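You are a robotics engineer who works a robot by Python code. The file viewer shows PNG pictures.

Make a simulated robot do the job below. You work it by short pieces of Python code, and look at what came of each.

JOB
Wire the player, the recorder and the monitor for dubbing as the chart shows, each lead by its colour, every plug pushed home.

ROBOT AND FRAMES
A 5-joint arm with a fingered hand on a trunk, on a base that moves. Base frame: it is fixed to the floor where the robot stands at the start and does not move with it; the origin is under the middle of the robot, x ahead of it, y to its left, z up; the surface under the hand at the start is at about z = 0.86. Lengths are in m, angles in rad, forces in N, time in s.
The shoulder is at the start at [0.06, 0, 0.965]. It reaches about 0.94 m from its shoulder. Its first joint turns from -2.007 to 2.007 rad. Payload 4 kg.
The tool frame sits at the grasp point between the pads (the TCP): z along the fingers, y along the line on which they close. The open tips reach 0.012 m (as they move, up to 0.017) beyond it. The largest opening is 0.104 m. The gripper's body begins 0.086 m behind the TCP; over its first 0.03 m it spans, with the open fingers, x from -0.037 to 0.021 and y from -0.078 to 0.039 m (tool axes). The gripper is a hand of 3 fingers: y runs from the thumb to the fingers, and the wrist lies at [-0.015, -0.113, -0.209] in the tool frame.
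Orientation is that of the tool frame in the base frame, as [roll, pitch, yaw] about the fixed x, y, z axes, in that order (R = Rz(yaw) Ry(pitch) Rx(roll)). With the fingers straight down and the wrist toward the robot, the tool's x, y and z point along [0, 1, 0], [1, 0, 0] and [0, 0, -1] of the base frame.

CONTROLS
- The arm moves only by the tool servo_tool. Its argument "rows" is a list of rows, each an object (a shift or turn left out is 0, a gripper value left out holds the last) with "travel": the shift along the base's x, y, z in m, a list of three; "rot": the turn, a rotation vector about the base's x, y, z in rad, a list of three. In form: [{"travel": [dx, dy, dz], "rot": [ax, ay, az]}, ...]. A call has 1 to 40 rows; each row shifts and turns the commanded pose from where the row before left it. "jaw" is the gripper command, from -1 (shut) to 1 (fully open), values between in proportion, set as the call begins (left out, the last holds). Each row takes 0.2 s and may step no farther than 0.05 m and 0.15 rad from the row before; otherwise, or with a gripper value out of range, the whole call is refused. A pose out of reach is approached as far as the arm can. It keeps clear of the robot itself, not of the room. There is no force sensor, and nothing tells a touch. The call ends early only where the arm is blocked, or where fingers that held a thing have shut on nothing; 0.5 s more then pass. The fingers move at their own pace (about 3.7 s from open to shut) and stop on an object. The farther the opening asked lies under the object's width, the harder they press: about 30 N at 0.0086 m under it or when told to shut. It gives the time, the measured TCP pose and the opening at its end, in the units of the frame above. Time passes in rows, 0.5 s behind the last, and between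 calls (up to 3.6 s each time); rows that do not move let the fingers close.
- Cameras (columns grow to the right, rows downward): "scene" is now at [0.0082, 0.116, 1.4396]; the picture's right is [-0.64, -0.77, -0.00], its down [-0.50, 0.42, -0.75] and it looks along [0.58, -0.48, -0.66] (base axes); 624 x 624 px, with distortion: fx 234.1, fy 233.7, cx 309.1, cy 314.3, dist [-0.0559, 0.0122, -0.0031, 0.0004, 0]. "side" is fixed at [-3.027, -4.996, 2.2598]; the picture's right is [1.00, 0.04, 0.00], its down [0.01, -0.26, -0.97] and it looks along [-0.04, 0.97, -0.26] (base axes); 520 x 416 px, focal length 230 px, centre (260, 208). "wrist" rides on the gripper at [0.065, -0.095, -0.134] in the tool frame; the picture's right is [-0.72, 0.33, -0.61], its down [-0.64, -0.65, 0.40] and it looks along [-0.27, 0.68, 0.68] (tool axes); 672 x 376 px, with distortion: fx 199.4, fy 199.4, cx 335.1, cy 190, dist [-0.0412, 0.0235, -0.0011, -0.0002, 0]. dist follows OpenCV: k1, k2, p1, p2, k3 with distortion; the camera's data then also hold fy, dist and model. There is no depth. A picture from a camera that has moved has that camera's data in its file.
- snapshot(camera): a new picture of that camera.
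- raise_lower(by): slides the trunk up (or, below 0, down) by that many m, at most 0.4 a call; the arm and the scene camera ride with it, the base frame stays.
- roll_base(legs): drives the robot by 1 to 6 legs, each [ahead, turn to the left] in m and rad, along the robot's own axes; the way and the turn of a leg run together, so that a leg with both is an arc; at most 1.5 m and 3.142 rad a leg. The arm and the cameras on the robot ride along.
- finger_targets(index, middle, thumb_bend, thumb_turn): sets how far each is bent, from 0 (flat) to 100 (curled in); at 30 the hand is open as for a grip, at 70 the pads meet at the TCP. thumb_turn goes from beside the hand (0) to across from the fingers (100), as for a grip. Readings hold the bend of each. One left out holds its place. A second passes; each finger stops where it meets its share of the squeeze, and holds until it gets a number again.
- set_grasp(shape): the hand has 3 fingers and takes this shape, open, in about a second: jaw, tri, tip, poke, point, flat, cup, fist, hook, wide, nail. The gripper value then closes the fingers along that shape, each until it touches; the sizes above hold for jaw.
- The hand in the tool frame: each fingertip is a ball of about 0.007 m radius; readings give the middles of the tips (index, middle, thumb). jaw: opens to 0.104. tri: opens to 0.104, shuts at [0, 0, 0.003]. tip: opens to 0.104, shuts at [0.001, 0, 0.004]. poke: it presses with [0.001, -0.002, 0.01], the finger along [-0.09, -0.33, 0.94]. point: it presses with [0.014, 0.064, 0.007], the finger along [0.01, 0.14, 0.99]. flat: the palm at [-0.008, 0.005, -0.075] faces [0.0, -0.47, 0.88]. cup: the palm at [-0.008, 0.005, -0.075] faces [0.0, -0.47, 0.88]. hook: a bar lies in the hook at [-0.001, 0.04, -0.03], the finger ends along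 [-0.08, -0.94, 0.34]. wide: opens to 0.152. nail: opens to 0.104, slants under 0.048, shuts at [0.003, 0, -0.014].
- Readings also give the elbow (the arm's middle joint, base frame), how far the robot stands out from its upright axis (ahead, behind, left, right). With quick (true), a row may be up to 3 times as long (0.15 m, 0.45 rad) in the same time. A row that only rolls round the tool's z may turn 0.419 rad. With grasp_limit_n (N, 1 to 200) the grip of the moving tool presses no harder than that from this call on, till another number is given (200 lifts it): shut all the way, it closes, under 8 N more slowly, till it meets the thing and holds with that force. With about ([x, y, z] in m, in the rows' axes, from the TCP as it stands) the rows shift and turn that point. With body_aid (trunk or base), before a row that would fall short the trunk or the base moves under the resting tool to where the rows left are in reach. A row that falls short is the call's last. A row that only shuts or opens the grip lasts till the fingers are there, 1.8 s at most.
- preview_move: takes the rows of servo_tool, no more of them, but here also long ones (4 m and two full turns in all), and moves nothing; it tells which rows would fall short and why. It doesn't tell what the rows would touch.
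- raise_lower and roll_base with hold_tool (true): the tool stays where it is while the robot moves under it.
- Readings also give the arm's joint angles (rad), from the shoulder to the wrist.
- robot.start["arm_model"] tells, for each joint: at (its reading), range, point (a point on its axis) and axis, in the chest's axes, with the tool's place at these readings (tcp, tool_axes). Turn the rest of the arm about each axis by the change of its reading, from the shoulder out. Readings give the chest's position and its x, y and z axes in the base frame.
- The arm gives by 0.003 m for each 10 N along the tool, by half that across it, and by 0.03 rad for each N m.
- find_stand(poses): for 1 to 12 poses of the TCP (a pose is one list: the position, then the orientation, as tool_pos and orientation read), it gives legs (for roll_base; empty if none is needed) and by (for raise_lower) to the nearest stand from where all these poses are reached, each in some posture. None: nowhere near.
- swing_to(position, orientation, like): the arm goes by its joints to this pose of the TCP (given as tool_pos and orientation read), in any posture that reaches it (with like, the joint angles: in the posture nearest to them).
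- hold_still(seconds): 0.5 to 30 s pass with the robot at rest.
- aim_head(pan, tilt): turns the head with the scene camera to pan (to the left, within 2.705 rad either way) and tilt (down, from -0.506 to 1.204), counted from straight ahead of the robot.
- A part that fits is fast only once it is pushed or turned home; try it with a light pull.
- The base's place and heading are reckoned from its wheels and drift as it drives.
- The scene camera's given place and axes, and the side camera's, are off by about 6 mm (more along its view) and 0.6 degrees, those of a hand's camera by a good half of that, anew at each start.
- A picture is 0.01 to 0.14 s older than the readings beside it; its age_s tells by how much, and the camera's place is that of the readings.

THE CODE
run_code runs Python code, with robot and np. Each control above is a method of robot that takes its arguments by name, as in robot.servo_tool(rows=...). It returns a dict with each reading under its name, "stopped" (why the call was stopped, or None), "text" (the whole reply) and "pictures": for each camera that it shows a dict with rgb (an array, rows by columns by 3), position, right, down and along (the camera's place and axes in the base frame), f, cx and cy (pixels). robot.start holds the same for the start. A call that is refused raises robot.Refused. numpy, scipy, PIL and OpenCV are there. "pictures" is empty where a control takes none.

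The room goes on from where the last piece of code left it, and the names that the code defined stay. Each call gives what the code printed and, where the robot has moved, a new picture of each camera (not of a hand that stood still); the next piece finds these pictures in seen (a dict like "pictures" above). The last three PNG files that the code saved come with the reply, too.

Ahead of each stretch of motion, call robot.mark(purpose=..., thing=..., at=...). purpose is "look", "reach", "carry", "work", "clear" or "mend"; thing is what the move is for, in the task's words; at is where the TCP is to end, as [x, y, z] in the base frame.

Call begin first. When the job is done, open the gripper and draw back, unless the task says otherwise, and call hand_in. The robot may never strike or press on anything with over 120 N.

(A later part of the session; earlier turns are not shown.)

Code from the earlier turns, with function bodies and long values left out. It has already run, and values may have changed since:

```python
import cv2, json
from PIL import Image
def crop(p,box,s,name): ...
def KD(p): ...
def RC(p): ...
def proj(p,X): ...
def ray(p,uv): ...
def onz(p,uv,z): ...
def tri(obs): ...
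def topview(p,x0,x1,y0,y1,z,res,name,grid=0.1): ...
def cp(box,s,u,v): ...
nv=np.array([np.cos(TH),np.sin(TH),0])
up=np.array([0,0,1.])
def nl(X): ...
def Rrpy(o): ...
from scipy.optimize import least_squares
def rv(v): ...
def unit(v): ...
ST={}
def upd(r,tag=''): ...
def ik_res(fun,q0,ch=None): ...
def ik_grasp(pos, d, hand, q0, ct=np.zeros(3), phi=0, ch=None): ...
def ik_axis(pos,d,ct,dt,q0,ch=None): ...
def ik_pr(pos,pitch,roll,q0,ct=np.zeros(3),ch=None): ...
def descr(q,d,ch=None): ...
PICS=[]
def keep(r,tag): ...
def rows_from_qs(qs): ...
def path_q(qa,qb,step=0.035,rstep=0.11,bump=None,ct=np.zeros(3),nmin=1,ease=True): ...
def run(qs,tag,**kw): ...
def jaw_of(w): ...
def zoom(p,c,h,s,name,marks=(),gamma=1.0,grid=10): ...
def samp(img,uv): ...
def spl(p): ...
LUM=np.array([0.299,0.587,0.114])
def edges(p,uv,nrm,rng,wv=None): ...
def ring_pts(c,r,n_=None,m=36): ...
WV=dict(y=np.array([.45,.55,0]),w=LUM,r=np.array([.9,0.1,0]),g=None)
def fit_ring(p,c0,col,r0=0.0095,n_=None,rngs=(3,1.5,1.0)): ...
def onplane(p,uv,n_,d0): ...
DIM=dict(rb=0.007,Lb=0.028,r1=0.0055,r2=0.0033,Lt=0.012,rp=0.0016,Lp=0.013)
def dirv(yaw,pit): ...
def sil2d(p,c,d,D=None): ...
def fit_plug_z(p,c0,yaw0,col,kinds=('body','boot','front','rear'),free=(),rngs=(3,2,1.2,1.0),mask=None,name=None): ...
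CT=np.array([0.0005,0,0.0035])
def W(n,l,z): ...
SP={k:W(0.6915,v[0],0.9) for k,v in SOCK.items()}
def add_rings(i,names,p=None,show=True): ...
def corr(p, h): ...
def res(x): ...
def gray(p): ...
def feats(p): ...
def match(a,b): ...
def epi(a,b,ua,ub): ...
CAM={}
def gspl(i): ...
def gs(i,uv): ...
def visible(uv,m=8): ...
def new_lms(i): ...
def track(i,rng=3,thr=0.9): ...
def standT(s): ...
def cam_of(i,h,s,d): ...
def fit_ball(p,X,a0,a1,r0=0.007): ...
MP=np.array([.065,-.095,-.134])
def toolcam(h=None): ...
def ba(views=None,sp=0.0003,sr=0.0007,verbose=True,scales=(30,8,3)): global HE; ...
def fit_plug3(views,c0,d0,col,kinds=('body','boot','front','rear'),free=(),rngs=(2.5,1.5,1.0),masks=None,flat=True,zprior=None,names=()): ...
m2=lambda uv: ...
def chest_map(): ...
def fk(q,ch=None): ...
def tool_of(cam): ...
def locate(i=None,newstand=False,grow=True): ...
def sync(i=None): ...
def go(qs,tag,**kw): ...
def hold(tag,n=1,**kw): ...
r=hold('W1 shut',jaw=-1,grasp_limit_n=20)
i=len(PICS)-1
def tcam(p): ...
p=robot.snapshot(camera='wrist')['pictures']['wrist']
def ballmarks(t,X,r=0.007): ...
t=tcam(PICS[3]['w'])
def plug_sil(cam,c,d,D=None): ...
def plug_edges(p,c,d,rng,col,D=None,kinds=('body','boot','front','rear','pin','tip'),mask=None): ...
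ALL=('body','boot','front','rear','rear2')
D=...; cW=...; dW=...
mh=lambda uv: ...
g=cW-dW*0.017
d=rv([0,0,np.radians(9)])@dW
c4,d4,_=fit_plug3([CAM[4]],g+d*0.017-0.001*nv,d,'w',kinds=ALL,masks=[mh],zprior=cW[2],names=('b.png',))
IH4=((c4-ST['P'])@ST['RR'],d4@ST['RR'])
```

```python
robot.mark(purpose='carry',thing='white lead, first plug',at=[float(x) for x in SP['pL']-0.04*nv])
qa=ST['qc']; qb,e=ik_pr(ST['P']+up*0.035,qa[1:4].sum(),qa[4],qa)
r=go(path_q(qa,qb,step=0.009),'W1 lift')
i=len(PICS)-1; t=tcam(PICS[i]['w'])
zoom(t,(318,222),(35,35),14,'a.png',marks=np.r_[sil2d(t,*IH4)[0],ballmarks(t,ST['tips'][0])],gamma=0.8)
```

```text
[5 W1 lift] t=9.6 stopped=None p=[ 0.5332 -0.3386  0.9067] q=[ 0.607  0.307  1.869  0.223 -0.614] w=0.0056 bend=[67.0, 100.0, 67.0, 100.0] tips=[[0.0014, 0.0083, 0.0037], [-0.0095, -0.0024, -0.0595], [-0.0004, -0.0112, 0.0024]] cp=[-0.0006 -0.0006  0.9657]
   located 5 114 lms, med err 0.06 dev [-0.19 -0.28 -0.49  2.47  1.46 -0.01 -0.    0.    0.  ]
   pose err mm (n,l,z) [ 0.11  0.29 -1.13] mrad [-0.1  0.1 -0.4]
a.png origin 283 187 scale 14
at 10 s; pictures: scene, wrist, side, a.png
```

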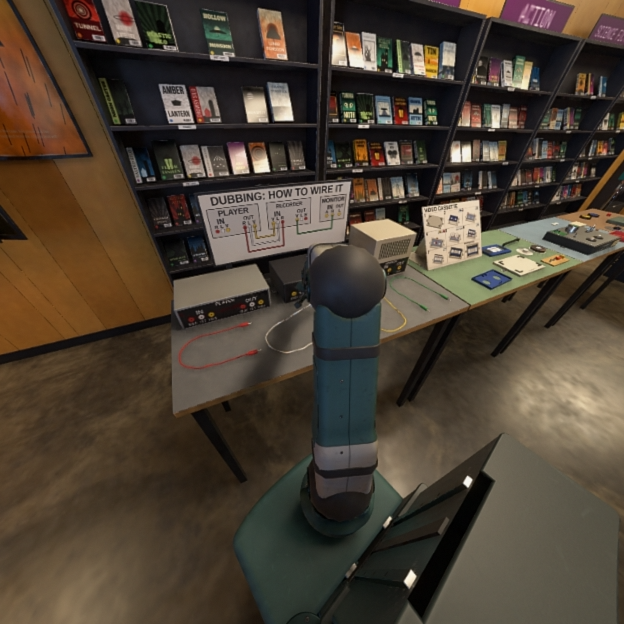

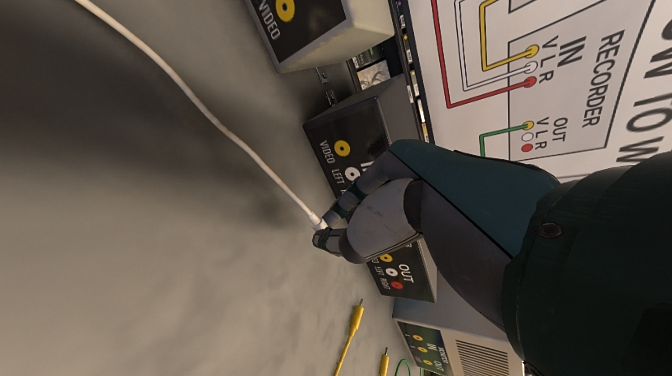

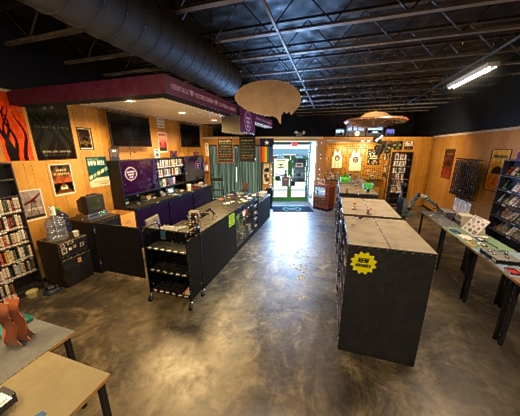

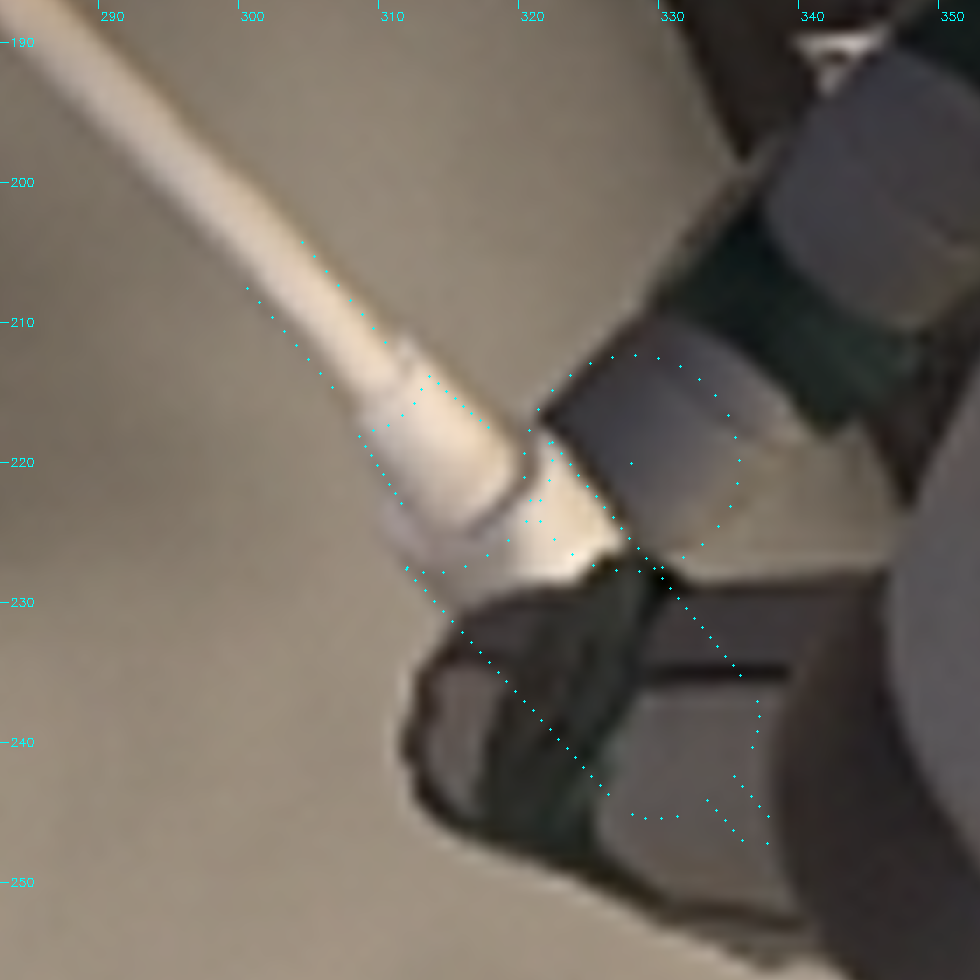

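```python
NP=rv([0,0,0.003])@nv; LP=np.cross(up,NP)
SP['pL']=SP['pV']+LP*0.034; SP['pR']=SP['pV']+LP*0.068
ct,dt=IH4; tip_t=ct+dt*DIM['Lp']
qb,e=ik_axis(SP['pL']-NP*0.018,NP,tip_t,dt,np.array([0.25,0.5,1.3,1.0,-1.5])); print(e,descr(qb,NP))
qs=path_q(ST['qc'],qb,step=0.025,rstep=0.09,bump=up*0.035-nv*0.02)
for q in qs[::2]:
    p,R=fk(q); print(nl(p+R@tip_t)[0],nl(p+R@MP)[0])
print(robot.preview_move(rows=rows_from_qs(qs))['text'])
r=go(qs,'W1 pre')
i=len(PICS)-1; t=tcam(PICS[i]['w'])
zoom(t,(318,222),(35,35),14,'a.png',marks=np.r_[sil2d(t,*IH4)[0]],gamma=0.8)
```

```text
3.1234117436182133e-09 q=[ 0.185  0.428  1.623  0.717 -1.666] beta=22.8 phi=36.0 cam=[0.5202 0.0124 1.0338]
[ 0.6072 -0.2203  0.9013] [ 0.4937 -0.0914  1.0054]
[ 0.6077 -0.2073  0.9085] [ 0.4888 -0.0832  1.0126]
[ 0.6086 -0.1891  0.9179] [ 0.4826 -0.0726  1.0222]
[ 0.6107 -0.1668  0.9275] [ 0.4763 -0.0609  1.0328]
[ 0.6145 -0.1412  0.9352] [ 0.4719 -0.0489  1.0424]
[ 0.6207 -0.1134  0.939 ] [ 0.4709 -0.0372  1.049 ]
[ 0.6293 -0.0847  0.9376] [ 0.4745 -0.0262  1.0515]
[ 0.6396 -0.0564  0.9316] [ 0.4824 -0.0158  1.0499]
[ 0.6504 -0.03    0.9226] [ 0.4934 -0.0062  1.0456]
[ 0.6602 -0.007   0.9129] [0.5053 0.0025 1.0403]
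[0.6681 0.0112 0.9044] [0.516  0.0096 1.0356]
every row is in reach
fingertips at the last pose, as now bent (base frame): [[0.628, -0.139, 0.896], [0.62, -0.106, 0.952], [0.622, -0.153, 0.909]]
[6 W1 pre] t=14.2 stopped=None p=[ 0.6252 -0.1431  0.9035] q=[ 0.187  0.431  1.616  0.724 -1.663] w=0.0056 bend=[67.0, 100.0, 67.0, 100.0] tips=[[0.0014, 0.0083, 0.0037], [-0.0095, -0.0024, -0.0595], [0.0013, -0.0109, 0.0036]] cp=[-0.0003 -0.0006  0.9656]
few landmarks 1
   pose err mm (n,l,z) [ 0.88 -0.64 -0.57] mrad [ 0.6  3.9 -5.9]
a.png origin 283 187 scale 14
at 14 s; pictures: scene, wrist, side, a.png
```

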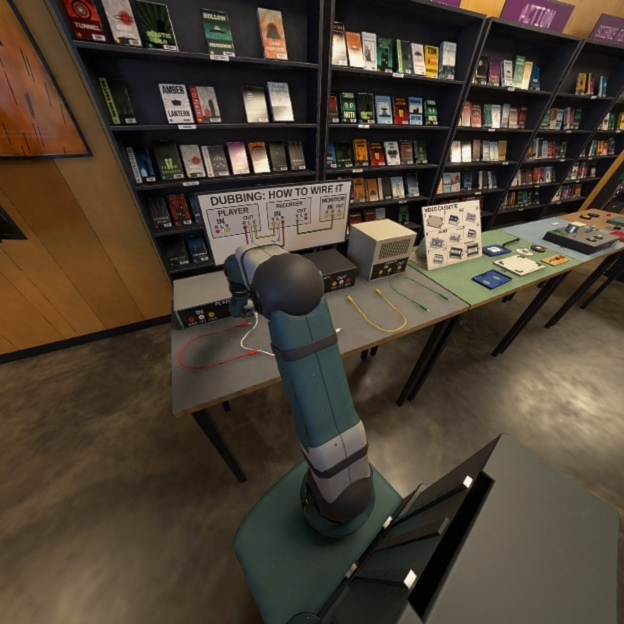

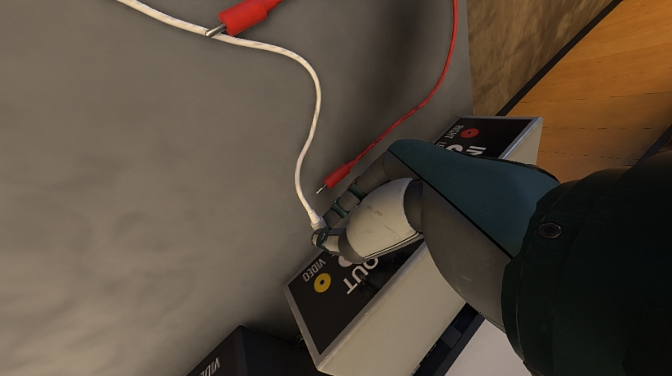

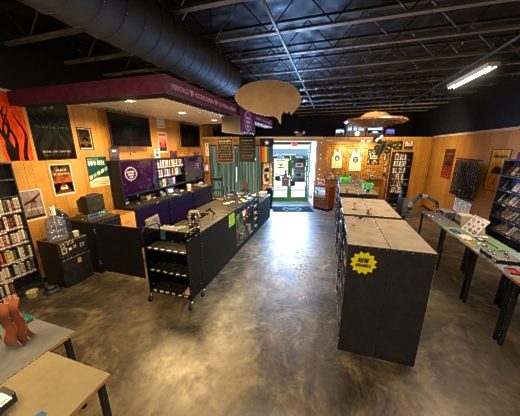

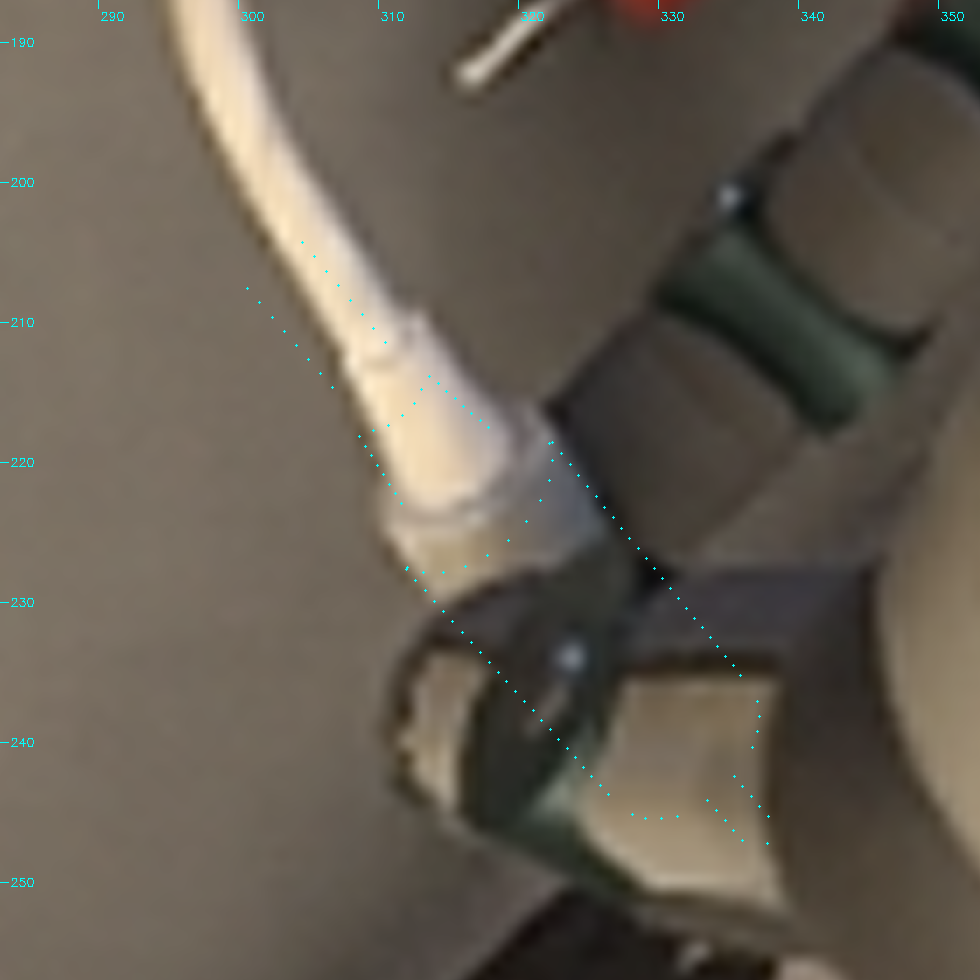

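```python
p=robot.snapshot(camera='wrist')['pictures']['wrist']; s=robot.snapshot(camera='scene')['pictures']['scene']
zoom(p,(318,222),(22,22),22,'a.png',gamma=0.8)
zoom(s,(252,308),(25,25),18,'b.png',gamma=0.7)
zoom(CAM[6],(335,270),(60,60),8,'c.png',marks=proj(CAM[6],[SP['pV'],SP['pL']]),gamma=0.8)
```

```text
a.png origin 296 200 scale 22
b.png origin 227 283 scale 18
c.png origin 275 210 scale 8
at 14 s; pictures: a.png, b.png, c.png
```

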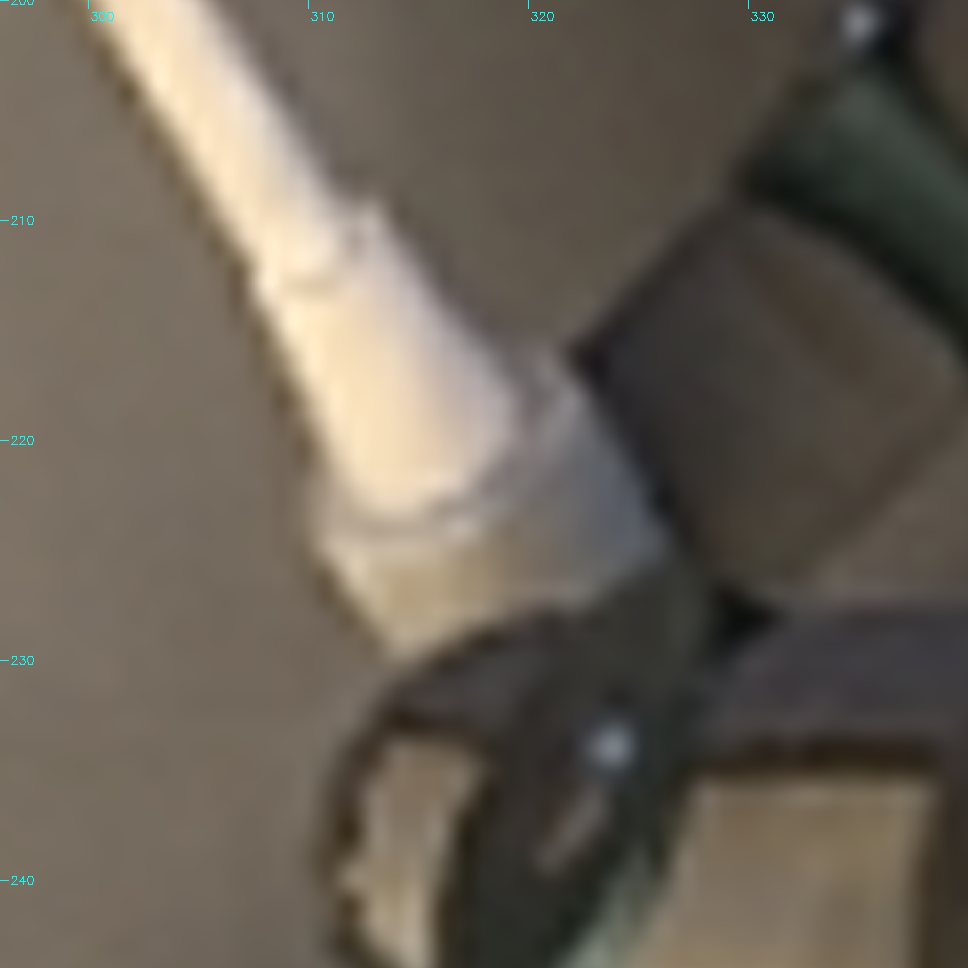

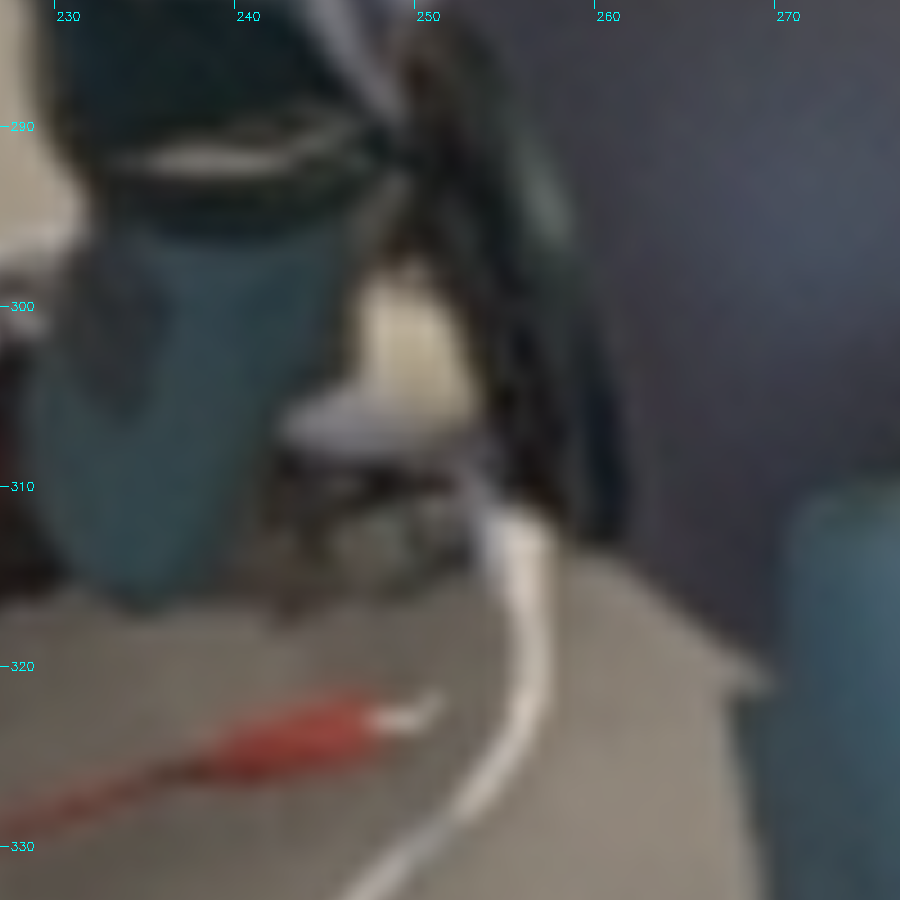

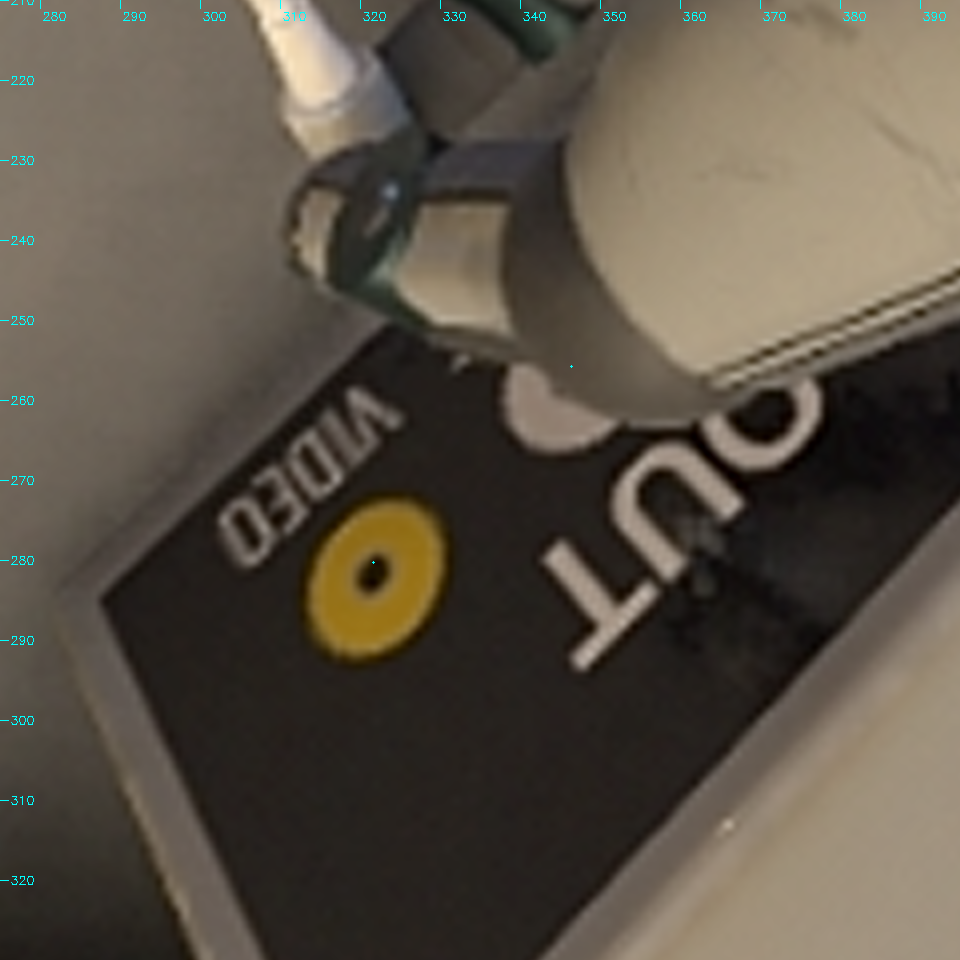

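```python
from scipy.ndimage import gaussian_filter, distance_transform_edt
SS=6
def cast(o,Dd,c,d,D,cab):
    # returns part id, axial coordinate, angle for each ray
    n=len(Dd); best=np.full(n,np.inf); pid=np.zeros(n,int); sa=np.zeros(n); an=np.zeros(n)
    v=o-c; e1=unit(v-(v@d)*d); e2=np.cross(d,e1)
    def frame(c,d):
        f1=unit(e1-(e1@d)*d); f2=np.cross(d,f1); Bm=np.array([f1,f2,d]); return Bm@(o-c),Dd@Bm.T
    def put(t,ok,O,R_,k,s0,s1):
        ok=ok&(t<best); P=O+R_[ok]*t[ok,None]; best[ok]=t[ok]; pid[ok]=k; an[ok]=np.arctan2(P[:,1],P[:,0])
        sa[ok]=(P[:,2]-s0)/(s1-s0) if s1!=s0 else np.hypot(P[:,0],P[:,1])/0.006
    def cone(O,R_,s0,r0,s1,r1,k):
        m=(r1-r0)/(s1-s0); ro=r0+m*(O[2]-s0); rd=m*R_[:,2]
        a=R_[:,0]**2+R_[:,1]**2-rd*rd; b=O[0]*R_[:,0]+O[1]*R_[:,1]-ro*rd; cc=O[0]**2+O[1]**2-ro*ro; dis=b*b-a*cc
        t=(-b-np.sqrt(np.maximum(dis,0)))/a; s=O[2]+t*R_[:,2]; put(t,(dis>0)&(s>=s0)&(s<=s1),O,R_,k,s0,s1)
    def disc(O,R_,s,r,k):
        t=(s-O[2])/R_[:,2]; put(t,(O[0]+t*R_[:,0])**2+(O[1]+t*R_[:,1])**2<r*r,O,R_,k,s,s)
    O,R_=frame(c,d); Lb,Lt=D['Lb'],D['Lt']
    cone(O,R_,-Lb,D['rb'],0,D['rb'],1); disc(O,R_,-Lb,D['rb'],2); cone(O,R_,-Lb-Lt,D['r2'],-Lb,D['r1'],3); disc(O,R_,-Lb-Lt,D['r2'],4); disc(O,R_,0,D['rb'],7)
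    L=D['Lp']-D['rp']; cone(O,R_,0,D['rp'],L,D['rp'],6)
    O3=O-[0,0,L]; b=R_@O3; dis=b*b-(O3@O3-D['rp']**2); put(-b-np.sqrt(np.maximum(dis,0))+1e-6,dis>0,O,R_,8,L,D['Lp'])
    O,R_=frame(c-d*(Lb+Lt),unit(d+e1*cab[0]+e2*cab[1])); cone(O,R_,-0.02,D['rc'],0.001,D['rc'],5)
    return pid,sa,an
PSF=dict(s1=0.55,k=0.5,s2=1.2)
class View:
    def __init__(s,p,c,d,mask=None,D=None,pin=True,lum=True):
        D=D or DIM; s.p=p; s.pin=pin
        ends=proj(p,[c+d*(D['Lp']+0.004),c-d*(D['Lb']+D['Lt']+0.008)]); uv=np.r_[sil2d(p,c,d)[0][:74],ends]
        s.x0,s.y0=np.maximum(np.floor(uv.min(0)-6).astype(int),0); x1,y1=np.minimum(np.ceil(uv.max(0)+6).astype(int),[p['rgb'].shape[1],p['rgb'].shape[0]]); s.h,s.w=y1-s.y0,x1-s.x0
        g=np.stack(np.meshgrid(s.x0-0.5+(np.arange(s.w*SS)+.5)/SS,s.y0-0.5+(np.arange(s.h*SS)+.5)/SS),-1).reshape(-1,2)
        s.R=ray(p,g+np.random.RandomState(0).uniform(-.5,.5,g.shape)/SS)
        pid,sa,an=cast(p['position'],s.R,c,d,D,(0,0)); ins=((pid>0)&~((pid==5)&(sa<0.85))).reshape(s.h,SS,s.w,SS).mean((1,3))>0.3
        px=np.stack(np.meshgrid(np.arange(s.x0,x1),np.arange(s.y0,y1)),-1).reshape(-1,2).astype(float)
        s.ok=(distance_transform_edt(~ins)<3.6).ravel()
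        if mask is not None: s.ok&=mask(px)
        s.px=px[s.ok]; s.I=p['rgb'][s.y0:y1,s.x0:x1].reshape(-1,3)[s.ok].astype(float); s.I=s.I@(LUM[:,None] if lum else np.eye(3)/1.7)
        cs=[]
        for u in px[s.ok&(distance_transform_edt(~ins)>1.9).ravel()]:
            if not cs or np.linalg.norm(np.array(cs)-u,axis=1).min()>=3.5: cs.append(u)
        Bg=np.exp(-((s.px[:,None]-np.array(cs)[None])**2).sum(2)/(2*2.0**2))+1e-30; s.Bg=Bg/Bg.sum(1,keepdims=True); s.wt=np.ones(len(s.px))
    def model(s,c,d,D,cab,psf):
        pid,sa,an=cast(s.p['position'],s.R,c,d,D,cab); ch=[(pid==0)*1.]; sn=np.sin(an); cn=np.cos(an)
        for k in(1,2,3,4,5,6,7,8):
            m=(pid==k)*1.
            ch+=[m,m*sn]
            if k in(1,2,3,5,6): ch+=[m*cn]
            if k in(1,3): ch+=[m*sn*cn,m*sn*sn,m*sa,m*sa*sn,m*sa*sa]
            if k==6: ch+=[m*sa,m*sa*sn]
        A=np.stack(ch,-1).astype(np.float32).reshape(s.h*2,3,s.w*2,3,-1).mean((1,3))
        A=gaussian_filter(A,(2*psf['s1'],2*psf['s1'],0),mode='nearest').reshape(s.h,2,s.w,2,-1).mean((1,3))
        A=(A+psf['k']*(A-gaussian_filter(A,(psf['s2'],psf['s2'],0),mode='nearest'))).reshape(s.h*s.w,-1)[s.ok].astype(float)
        A=np.c_[A[:,1:],A[:,:1]*s.Bg]; Aw=A*s.wt[:,None]; m=s.I.mean(0)
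        co=np.linalg.solve(Aw.T@Aw+2e-3*np.eye(A.shape[1]),Aw.T@((s.I-m)*s.wt[:,None])); s.M=A@co+m
        return ((s.M-s.I)*s.wt[:,None]).ravel()
    def reweight(s,k=6): s.wt=1/np.sqrt(1+((s.M-s.I)**2).sum(1)/k**2)
    def show(s,sc=12):
        out=[]
        for Z in(s.I,s.M,128/(1 if s.I.shape[1]==1 else 1.7)+4*(s.I-s.M)):
            im=np.zeros((s.h*s.w,3)); im[s.ok]=Z*(1 if s.I.shape[1]==1 else 1.7); out.append(im.reshape(s.h,s.w,3))
        return cv2.resize(np.clip(np.hstack(out),0,255).astype(np.uint8),None,fx=sc,fy=sc,interpolation=cv2.INTER_NEAREST)
def gn(f,x,steps,views,its=8):
    x=np.array(x,float); steps=np.array(steps,float)
    for it in range(its):
        r=f(x)
        if it>=2:
            for v in views: v.reweight()
            r=f(x)
        J=np.stack([(f(x+np.eye(len(x))[k]*steps[k])-f(x-np.eye(len(x))[k]*steps[k]))/2 for k in range(len(x))],1)
        dx=-np.linalg.solve(J.T@J+0.05*np.eye(len(x)),J.T@r)
        for a in(1,.5,.2,0):
            r2=f(x+a*dx*steps)
            if r2@r2<=r@r: break
        x=x+a*dx*steps
        if it>=3 and np.abs(a*dx).max()<0.1: break
    r=f(x); return x,np.linalg.inv(J.T@J+1e-6*np.eye(len(x)))*np.outer(steps,steps)*r.var(),r.std()
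def polymask(poly,grow=1.5):
    from matplotlib.path import Path
    pl=np.array(poly,np.float32); return lambda px:np.array([cv2.pointPolygonTest(pl,(float(u),float(v)),True)<-grow for u,v in px])
def polymask(poly,grow=1.5):
    pl=np.array(poly,np.float32); return lambda px:np.array([cv2.pointPolygonTest(pl,(float(u),float(v)),True)<-grow for u,v in px])
import time; t0=time.time()
DIM.update(rp=0.0015)
V=[View(CAM[1],cW,dW),View(CAM[2],cW,dW,m2),View(CAM[3],cW,dW,lambda uv:uv[:,1]<237)]
fr=['rb','Lb','r1','r2','Lt','rc','Lp']
def f(x):
    D=dict(DIM); D.update(zip(fr,x[7:14])); psf=dict(zip(['s1','k','s2'],x[14:]))
    return np.concatenate([v.model(x[:3],dirv(x[3],x[4]),D,x[5:7],psf) for v in V]+[[x[4]*1e4]])
x,Cv,sd=gn(f,np.r_[cW,np.arctan2(dW[1],dW[0]),0,0,0,[DIM[k] for k in fr],.5,.5,1.2],[1e-4]*3+[.01,.01,.03,.03]+[1e-4]*7+[.03,.05,.1],V)
print(x,np.sqrt(np.diag(Cv)),sd,time.time()-t0,dict(zip(fr,np.round(x[7:14]*1e3,2))))
Image.fromarray(V[2].show(8)).save('a.png'); Image.fromarray(V[0].show(8)).save('b.png')
```

```text
[ 0.5306 -0.358   0.8672 -1.6979  0.0001 -0.3628 -0.033   0.006   0.028
  0.004   0.0027  0.0101  0.0021  0.0126  0.3829  0.6633  0.9636] [0.     0.     0.     0.0005 0.0003 0.0284 0.0038 0.     0.     0.
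 0.     0.     0.     0.0001 0.0153 0.0865 0.084 ] 2.7120936533467677 20.96620011329651 {'rb': np.float64(5.96), 'Lb': np.float64(28.0), 'r1': np.float64(3.97), 'r2': np.float64(2.67), 'Lt': np.float64(10.09), 'rc': np.float64(2.08), 'Lp': np.float64(12.57)}
at 14 s; pictures: a.png, b.png
```

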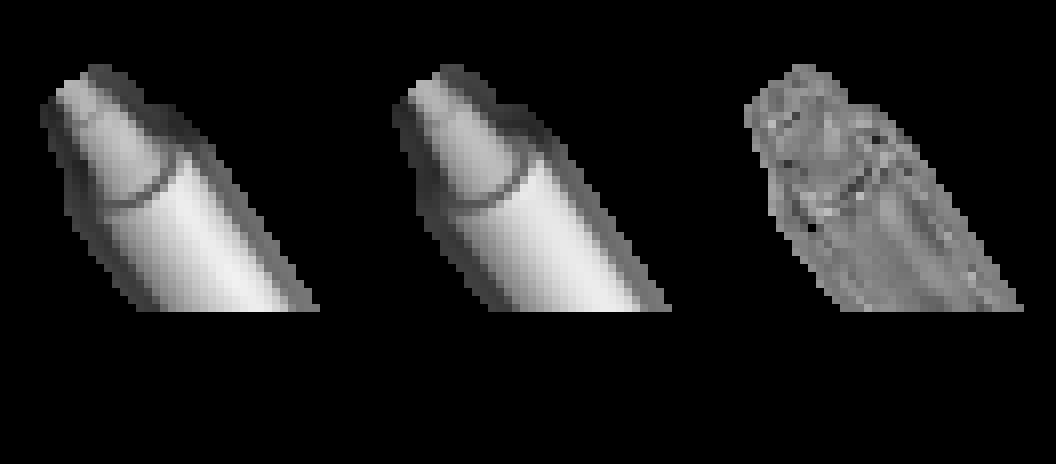

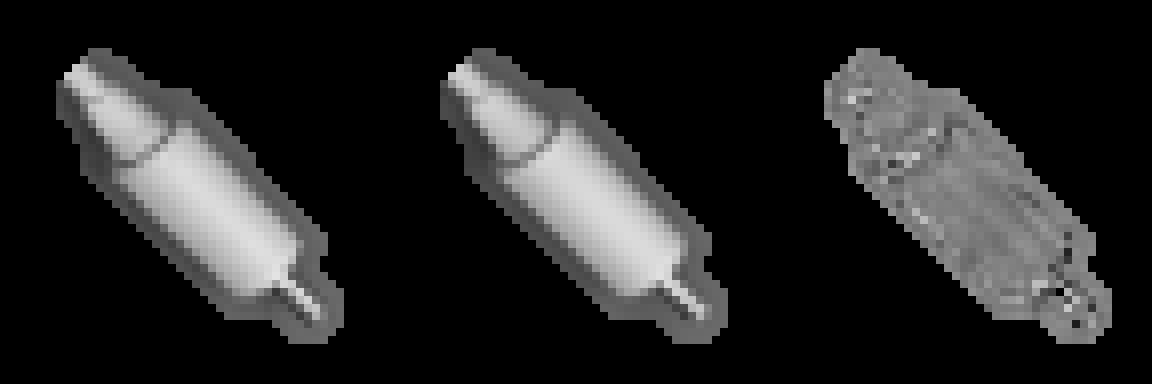

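```python
DIM.update(rb=0.00597,Lb=0.028,r1=0.00398,r2=0.00268,Lt=0.01,rc=0.0021,Lp=0.0128); PSF.update(s1=0.383,k=0.66,s2=0.96)
cW,dW=x[:3].copy(),dirv(x[3],0); ZP=0.8672
def fit_inhand(p,c0,d0,mask,ymid=-0.001,sy=0.0005,lum=True,name=None,cab=(0,0),rounds=2):
    t=tcam(p); c,d=np.array(c0),unit(d0)
    for rd in range(rounds):
        v=View(t,c,d,mask,lum=lum); g0=c-d*0.025; e0=unit(g0-t['position']); e2=unit(np.cross(d,e0)); e1=np.cross(e2,d); e3=np.cross(e0,e2); dd=d.copy()
        def un(x):
            d=unit(dd+e1*x[3]+e2*x[4]); return g0+e0*x[0]+e2*x[1]+e3*x[2]+d*0.025,d
        def f(x):
            c,d=un(x); g=c+d*((CT-c)@d)
            return np.r_[v.model(c,d,DIM,x[5:],PSF),8*(g[1]-ymid)/sy,8*x[5]/0.15]
        x,Cv,sd=gn(f,np.r_[np.zeros(5),cab],[5e-4,1.5e-4,1.5e-4,.02,.015,.05,.03],[v]); c,d=un(x); cab=x[5:]
    g=c+d*((CT-c)@d)
    print('in hand: pinch pt mm',np.round(g*1e3,2),'front %.1f'%((c-g)@d*1e3),'d',d,'beta %.1f yaw %.1f'%(np.degrees(np.arcsin(d[2])),np.degrees(np.arcsin(d[1]))),'tip mm',np.round((c+d*DIM['Lp'])*1e3,2),'tip px',proj(t,c+d*DIM['Lp'])[0],'sd %.2f'%sd,'sig',np.round(np.sqrt(np.diag(Cv))[:5]*[1e3,1e3,1e3,57,57],2))
    if name: Image.fromarray(v.show(8)).save(name)
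    return c,d
p3,R3=tool_of(CAM[3]); c3=(cW-p3)@R3; d3=dW@R3; g3=c3+d3*((CT-c3)@d3); print('truth',g3,d3,(c3+d3*DIM['Lp'])*1e3,proj(toolcam(),c3+d3*DIM['Lp']))
fit_inhand(PICS[3]['w'],c3,d3,lambda uv:(uv[:,1]+0.45*(uv[:,0]-316))<229.3,ymid=g3[1])
TH6=[(311,238),(312.5,232.5),(316,229.3),(319.5,227.7),(322.5,227.5),(325.5,225),(330,224),(360,224),(360,270),(311,270)]
def sh(poly,du,dv): return [(u+du,v+dv) for u,v in poly]
fit_inhand(PICS[4]['w'],*IH4,polymask(sh(TH6,1.5,1.7)))
fit_inhand(PICS[5]['w'],IH4[0]+[0.001,0,0],IH4[1],polymask(sh(TH6,0.5,1)))
d6=unit([-0.93,-0.03,0.37]); c6=np.array([0.003,-0.0015,0.006])+d6*0.017
IH6=fit_inhand(PICS[6]['w'],c6,d6,polymask(TH6),name='a.png')
p6b=robot.snapshot(camera='wrist')['pictures']['wrist']
IH6b=fit_inhand(p6b,c6,d6,polymask(TH6),lum=False,name='b.png')
```

```text
truth [0.0014 0.0006 0.0055] [-0.9211  0.0027  0.3894] [-26.2843   0.6972  17.1999] [[338.0175 247.2336]]
in hand: pinch pt mm [1.31 0.78 5.6 ] front 17.5 d [-0.9318 -0.0131  0.3627] beta 21.3 yaw -0.7 tip mm [-26.97   0.38  16.6 ] tip px [338.8018 247.7712] sd 3.02 sig [0.23 0.02 0.03 0.33 0.13]
in hand: pinch pt mm [ 1.28 -1.76  5.89] front 17.7 d [-0.9302  0.0747  0.3595] beta 21.1 yaw 4.3 tip mm [-27.07   0.52  16.85] tip px [338.7622 247.7673] sd 3.23 sig [0.21 0.01 0.02 0.23 0.12]
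in hand: pinch pt mm [ 1.88 -1.23  6.65] front 16.4 d [-0.8985  0.091   0.4294] beta 25.4 yaw 5.2 tip mm [-24.34   1.43  19.18] tip px [335.5748 245.9134] sd 3.19 sig [0.34 0.03 0.06 0.59 0.18]
in hand: pinch pt mm [ 2.07 -1.18  7.41] front 17.5 d [-0.9329 -0.0974  0.3466] beta 20.3 yaw -5.6 tip mm [-26.15  -4.12  17.9 ] tip px [335.8632 251.5431] sd 3.17 sig [0.25 0.02 0.04 0.5  0.14]
in hand: pinch pt mm [ 2.05 -1.14  7.45] front 17.5 d [-0.9357 -0.108   0.336 ] beta 19.6 yaw -6.2 tip mm [-26.33  -4.42  17.64] tip px [336.0626 251.8657] sd 1.97 sig [0.16 0.01 0.03 0.36 0.08]
at 14 s; pictures: a.png, b.png
```

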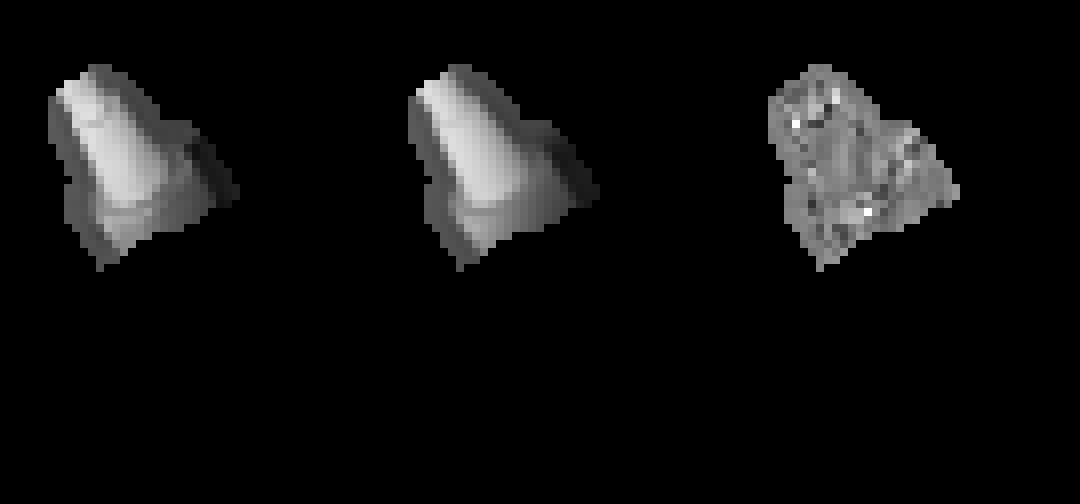

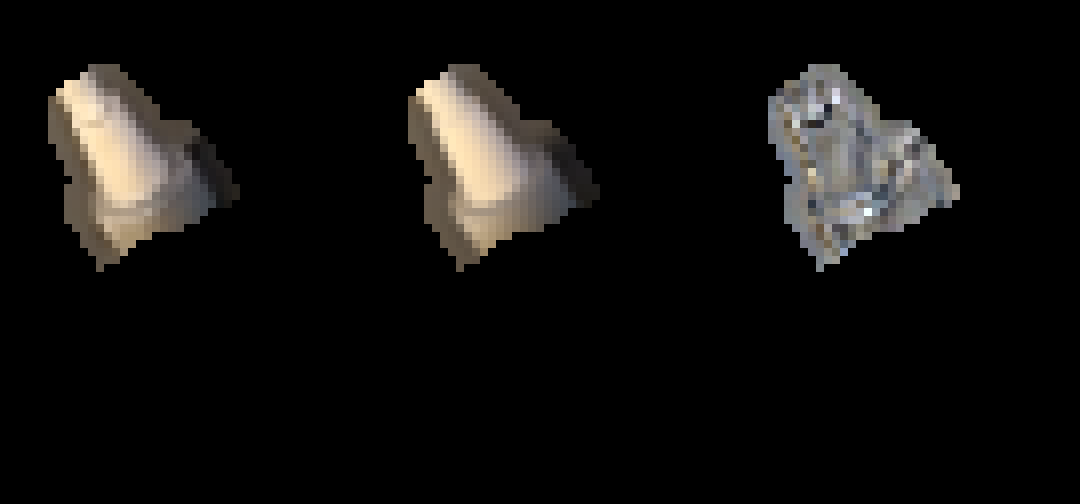

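```python
add_rings(6,['pV'],CAM[6]); add_rings(5,['rV','oL','oR','mA','mB','mO'],CAM[5],False)
ba(views=[0,1,2,3,5,6],sp=0.0005,sr=0.0012,verbose=False)
for i in (1,2,5,6): print(track(i,4,0.85),end=' ')
ba(views=[0,1,2,3,5,6],sp=0.0005,sr=0.0012)
def fit_ring_m(p,c0,col,mask,rngs=(3,1.5,1.0),r0=0.0095):
    c=np.array(c0,float); v=unit(c-p['position']); e1=unit(np.cross(v,up)); e2=np.cross(v,e1); x=np.zeros(2)
    for rng in rngs:
        f=lambda x:proj(p,ring_pts(c+e1*x[0]+e2*x[1],r0,NP,60))
        uv=f(x); tg=np.roll(uv,-1,0)-np.roll(uv,1,0); nr=np.c_[tg[:,1],-tg[:,0]]; nr/=np.linalg.norm(nr,axis=1,keepdims=True); nr*=np.sign(((uv-uv.mean(0))*nr).sum(1))[:,None]
        e,g=edges(p,uv,nr,rng,WV[col]); ok=mask(uv); ok&=g>0.4*np.percentile(g[ok],75)
        s=least_squares(lambda x:((f(x)-e)*nr).sum(1)[ok],x,loss='cauchy',f_scale=0.3,x_scale=1e-3); x=s.x
    return proj(p,c+e1*x[0]+e2*x[1])[0],np.std(s.fun),ok.mean()
SPC=np.linalg.norm(SP['rV']-SP['rR'])/2
SP['pL']=SP['pV']+LP*SPC; SP['pR']=SP['pV']+LP*2*SPC
print(SPC,fit_ring_m(CAM[6],SP['pL'],'w',lambda uv:uv[:,1]>258+0.55*(uv[:,0]-338)),proj(CAM[6],SP['pL']))
print(nl(onplane(CAM[6],[(470,133)],NP,SP['pV']@NP)))
```

```text
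6 pV [321.8727 281.9261] pred [321.6855 280.2951] r 0.0094 rms 0.12 frac 1.00
40 65 115 1 cost 190/665 HE mm/mrad [ 2.03  2.3   0.12  2.94 -2.71  2.61] +- [0.37 0.37 0.73 1.77 1.29 1.4 ] {}
0 31 med err 0.03 [-0.25  0.46 -0.17 -1.33 -0.97 -0.56]
1 130 med err 0.02 [-0.13  0.23  0.07 -0.37 -0.42 -0.33]
2 129 med err 0.03 [ 0.    0.45  0.34 -0.6  -0.31 -1.01]
3 96 med err 0.03 [ 0.83 -0.3  -0.2  -0.44  0.57  1.93]
5 129 med err 0.03 [ 0.05 -0.16 -0.44  1.99  1.25 -0.08]
6 9 med err 0.00 [-0.31 -0.29  0.33  0.61 -0.19  0.09]
{'mA': [0.6905, -0.5732, 0.901], 'mB': [0.6906, -0.6228, 0.9009], 'mO': [0.6908, -0.6827, 0.901], 'oL': [0.6904, -0.3657, 0.9009], 'oR': [0.6905, -0.3994, 0.9009], 'oV': [0.6903, -0.3318, 0.9009], 'pV': [0.6899, -0.0165, 0.9009], 'rL': [0.6901, -0.1847, 0.901], 'rR': [0.6901, -0.2184, 0.901], 'rV': [0.6899, -0.1507, 0.901]}
0.03384275336539007 (array([346.394 , 257.4587]), np.float64(0.09959016014128827), np.float64(0.3333333333333333)) [[346.4782 257.3028]]
[[0.6891 0.2299 0.9028]]
at 14 s; pictures: none, as the robot has not moved
```

```python
def debias(c,d,deg=1.8):
    t=toolcam(); g0=c-d*0.03; e0=unit(g0-t['position']); e1=unit(e0-(e0@d)*d); d2=unit(d+e1*np.radians(deg)); return g0+d2*0.03,d2
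sync(6)
a=fit_inhand(PICS[6]['w'],*IH6,polymask(TH6),rounds=1); IH6=a
IH=debias(*a); tip_t=IH[0]+IH[1]*DIM['Lp']; print(tip_t,IH[1])
def report(k):
    tp=ST['P']+ST['RR']@(IH[0]+IH[1]*DIM['Lp']); d=ST['RR']@IH[1]; e=tp-SP[k]
    print('tip rel %s: n %.2f l %.2f z %.2f mm; yaw %.1f pitch %.1f deg'%(k,e@NP*1e3,e@LP*1e3,e[2]*1e3,np.degrees(np.arcsin(d@LP)),np.degrees(np.arcsin(d[2]))))
report('pL')
qb,e=ik_axis(SP['pL']-NP*0.003,NP,tip_t,IH[1],ST['qc']); print(e,descr(qb,NP))
r=go(path_q(ST['qc'],qb,step=0.008,rstep=0.08,ct=tip_t),'W1 near')
i=len(PICS)-1
a=fit_inhand(PICS[i]['w'],*IH6,polymask(TH6),name='b.png'); IHr=a; IH=debias(*a); report('pL')
print(fit_ring(CAM[i],SP['pV'],'y'),proj(CAM[i],SP['pV']))
t=tcam(PICS[i]['w']); zoom(t,(325,238),(45,45),11,'a.png',marks=np.r_[sil2d(t,*IH)[0],proj(CAM[i],ring_pts(SP['pL'],0.003,NP,16))],gamma=0.8)
```

```text
in hand: pinch pt mm [ 2.03 -1.04  7.44] front 17.6 d [-0.9358 -0.1154  0.3332] beta 19.5 yaw -6.6 tip mm [-26.39  -4.54  17.56] tip px [336.1401 252.2372] sd 3.15 sig [0.25 0.02 0.04 0.48 0.15]
[-0.0261 -0.0036  0.0185] [-0.9299 -0.0941  0.3555]
tip rel pL: n -18.14 l -4.08 z 0.59 mm; yaw -7.6 pitch 7.5 deg
5.013570669731848e-10 q=[ 0.186  0.542  1.417  0.953 -1.797] beta=20.8 phi=38.9 cam=[0.5564 0.0055 1.0519]
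[7 W1 near] t=15.2 stopped=None p=[ 0.6387 -0.1456  0.9077] q=[ 0.185  0.538  1.421  0.951 -1.794] w=0.0056 bend=[67.0, 100.0, 67.0, 100.0] tips=[[0.0014, 0.0083, 0.0037], [-0.0095, -0.0024, -0.0595], [0.0013, -0.0109, 0.0036]] cp=[-0.0005 -0.0005  0.9656]
code13:16: RuntimeWarning: invalid value encountered in cast
  u=np.round(uv).astype(int); ok=(u[:,0]>=m)&(u[:,0]<672-m)&(u[:,1]>=m)&(u[:,1]<376-m); ok[ok]&=HD[u[ok,1],u[ok,0]]==0; return ok
   located 7 4 lms, med err 0.15 dev [-0.76 -0.71 -0.08  0.67 -1.18 -0.03 -0.    0.   -0.  ]
   pose err mm (n,l,z) [-1.45  0.02  0.18] mrad [ 0.5 -4.  -2.1]
in hand: pinch pt mm [ 2.17 -0.34  8.04] front 18.2 d [-0.9373 -0.0865  0.3377] beta 19.7 yaw -5.0 tip mm [-26.91  -3.03  18.52] tip px [336.433  251.3784] sd 3.35 sig [0.24 0.02 0.04 0.4  0.12]
tip rel pL: n -3.77 l 0.74 z -1.26 mm; yaw 1.0 pitch -1.0 deg
(array([308.3446, 276.881 ]), np.float64(0.009427140389852828), np.float64(0.09110424197891856), np.float64(1.0)) [[308.3563 276.5327]]
a.png origin 280 193 scale 11
at 15 s; pictures: scene, wrist, side, b.png, a.png
```

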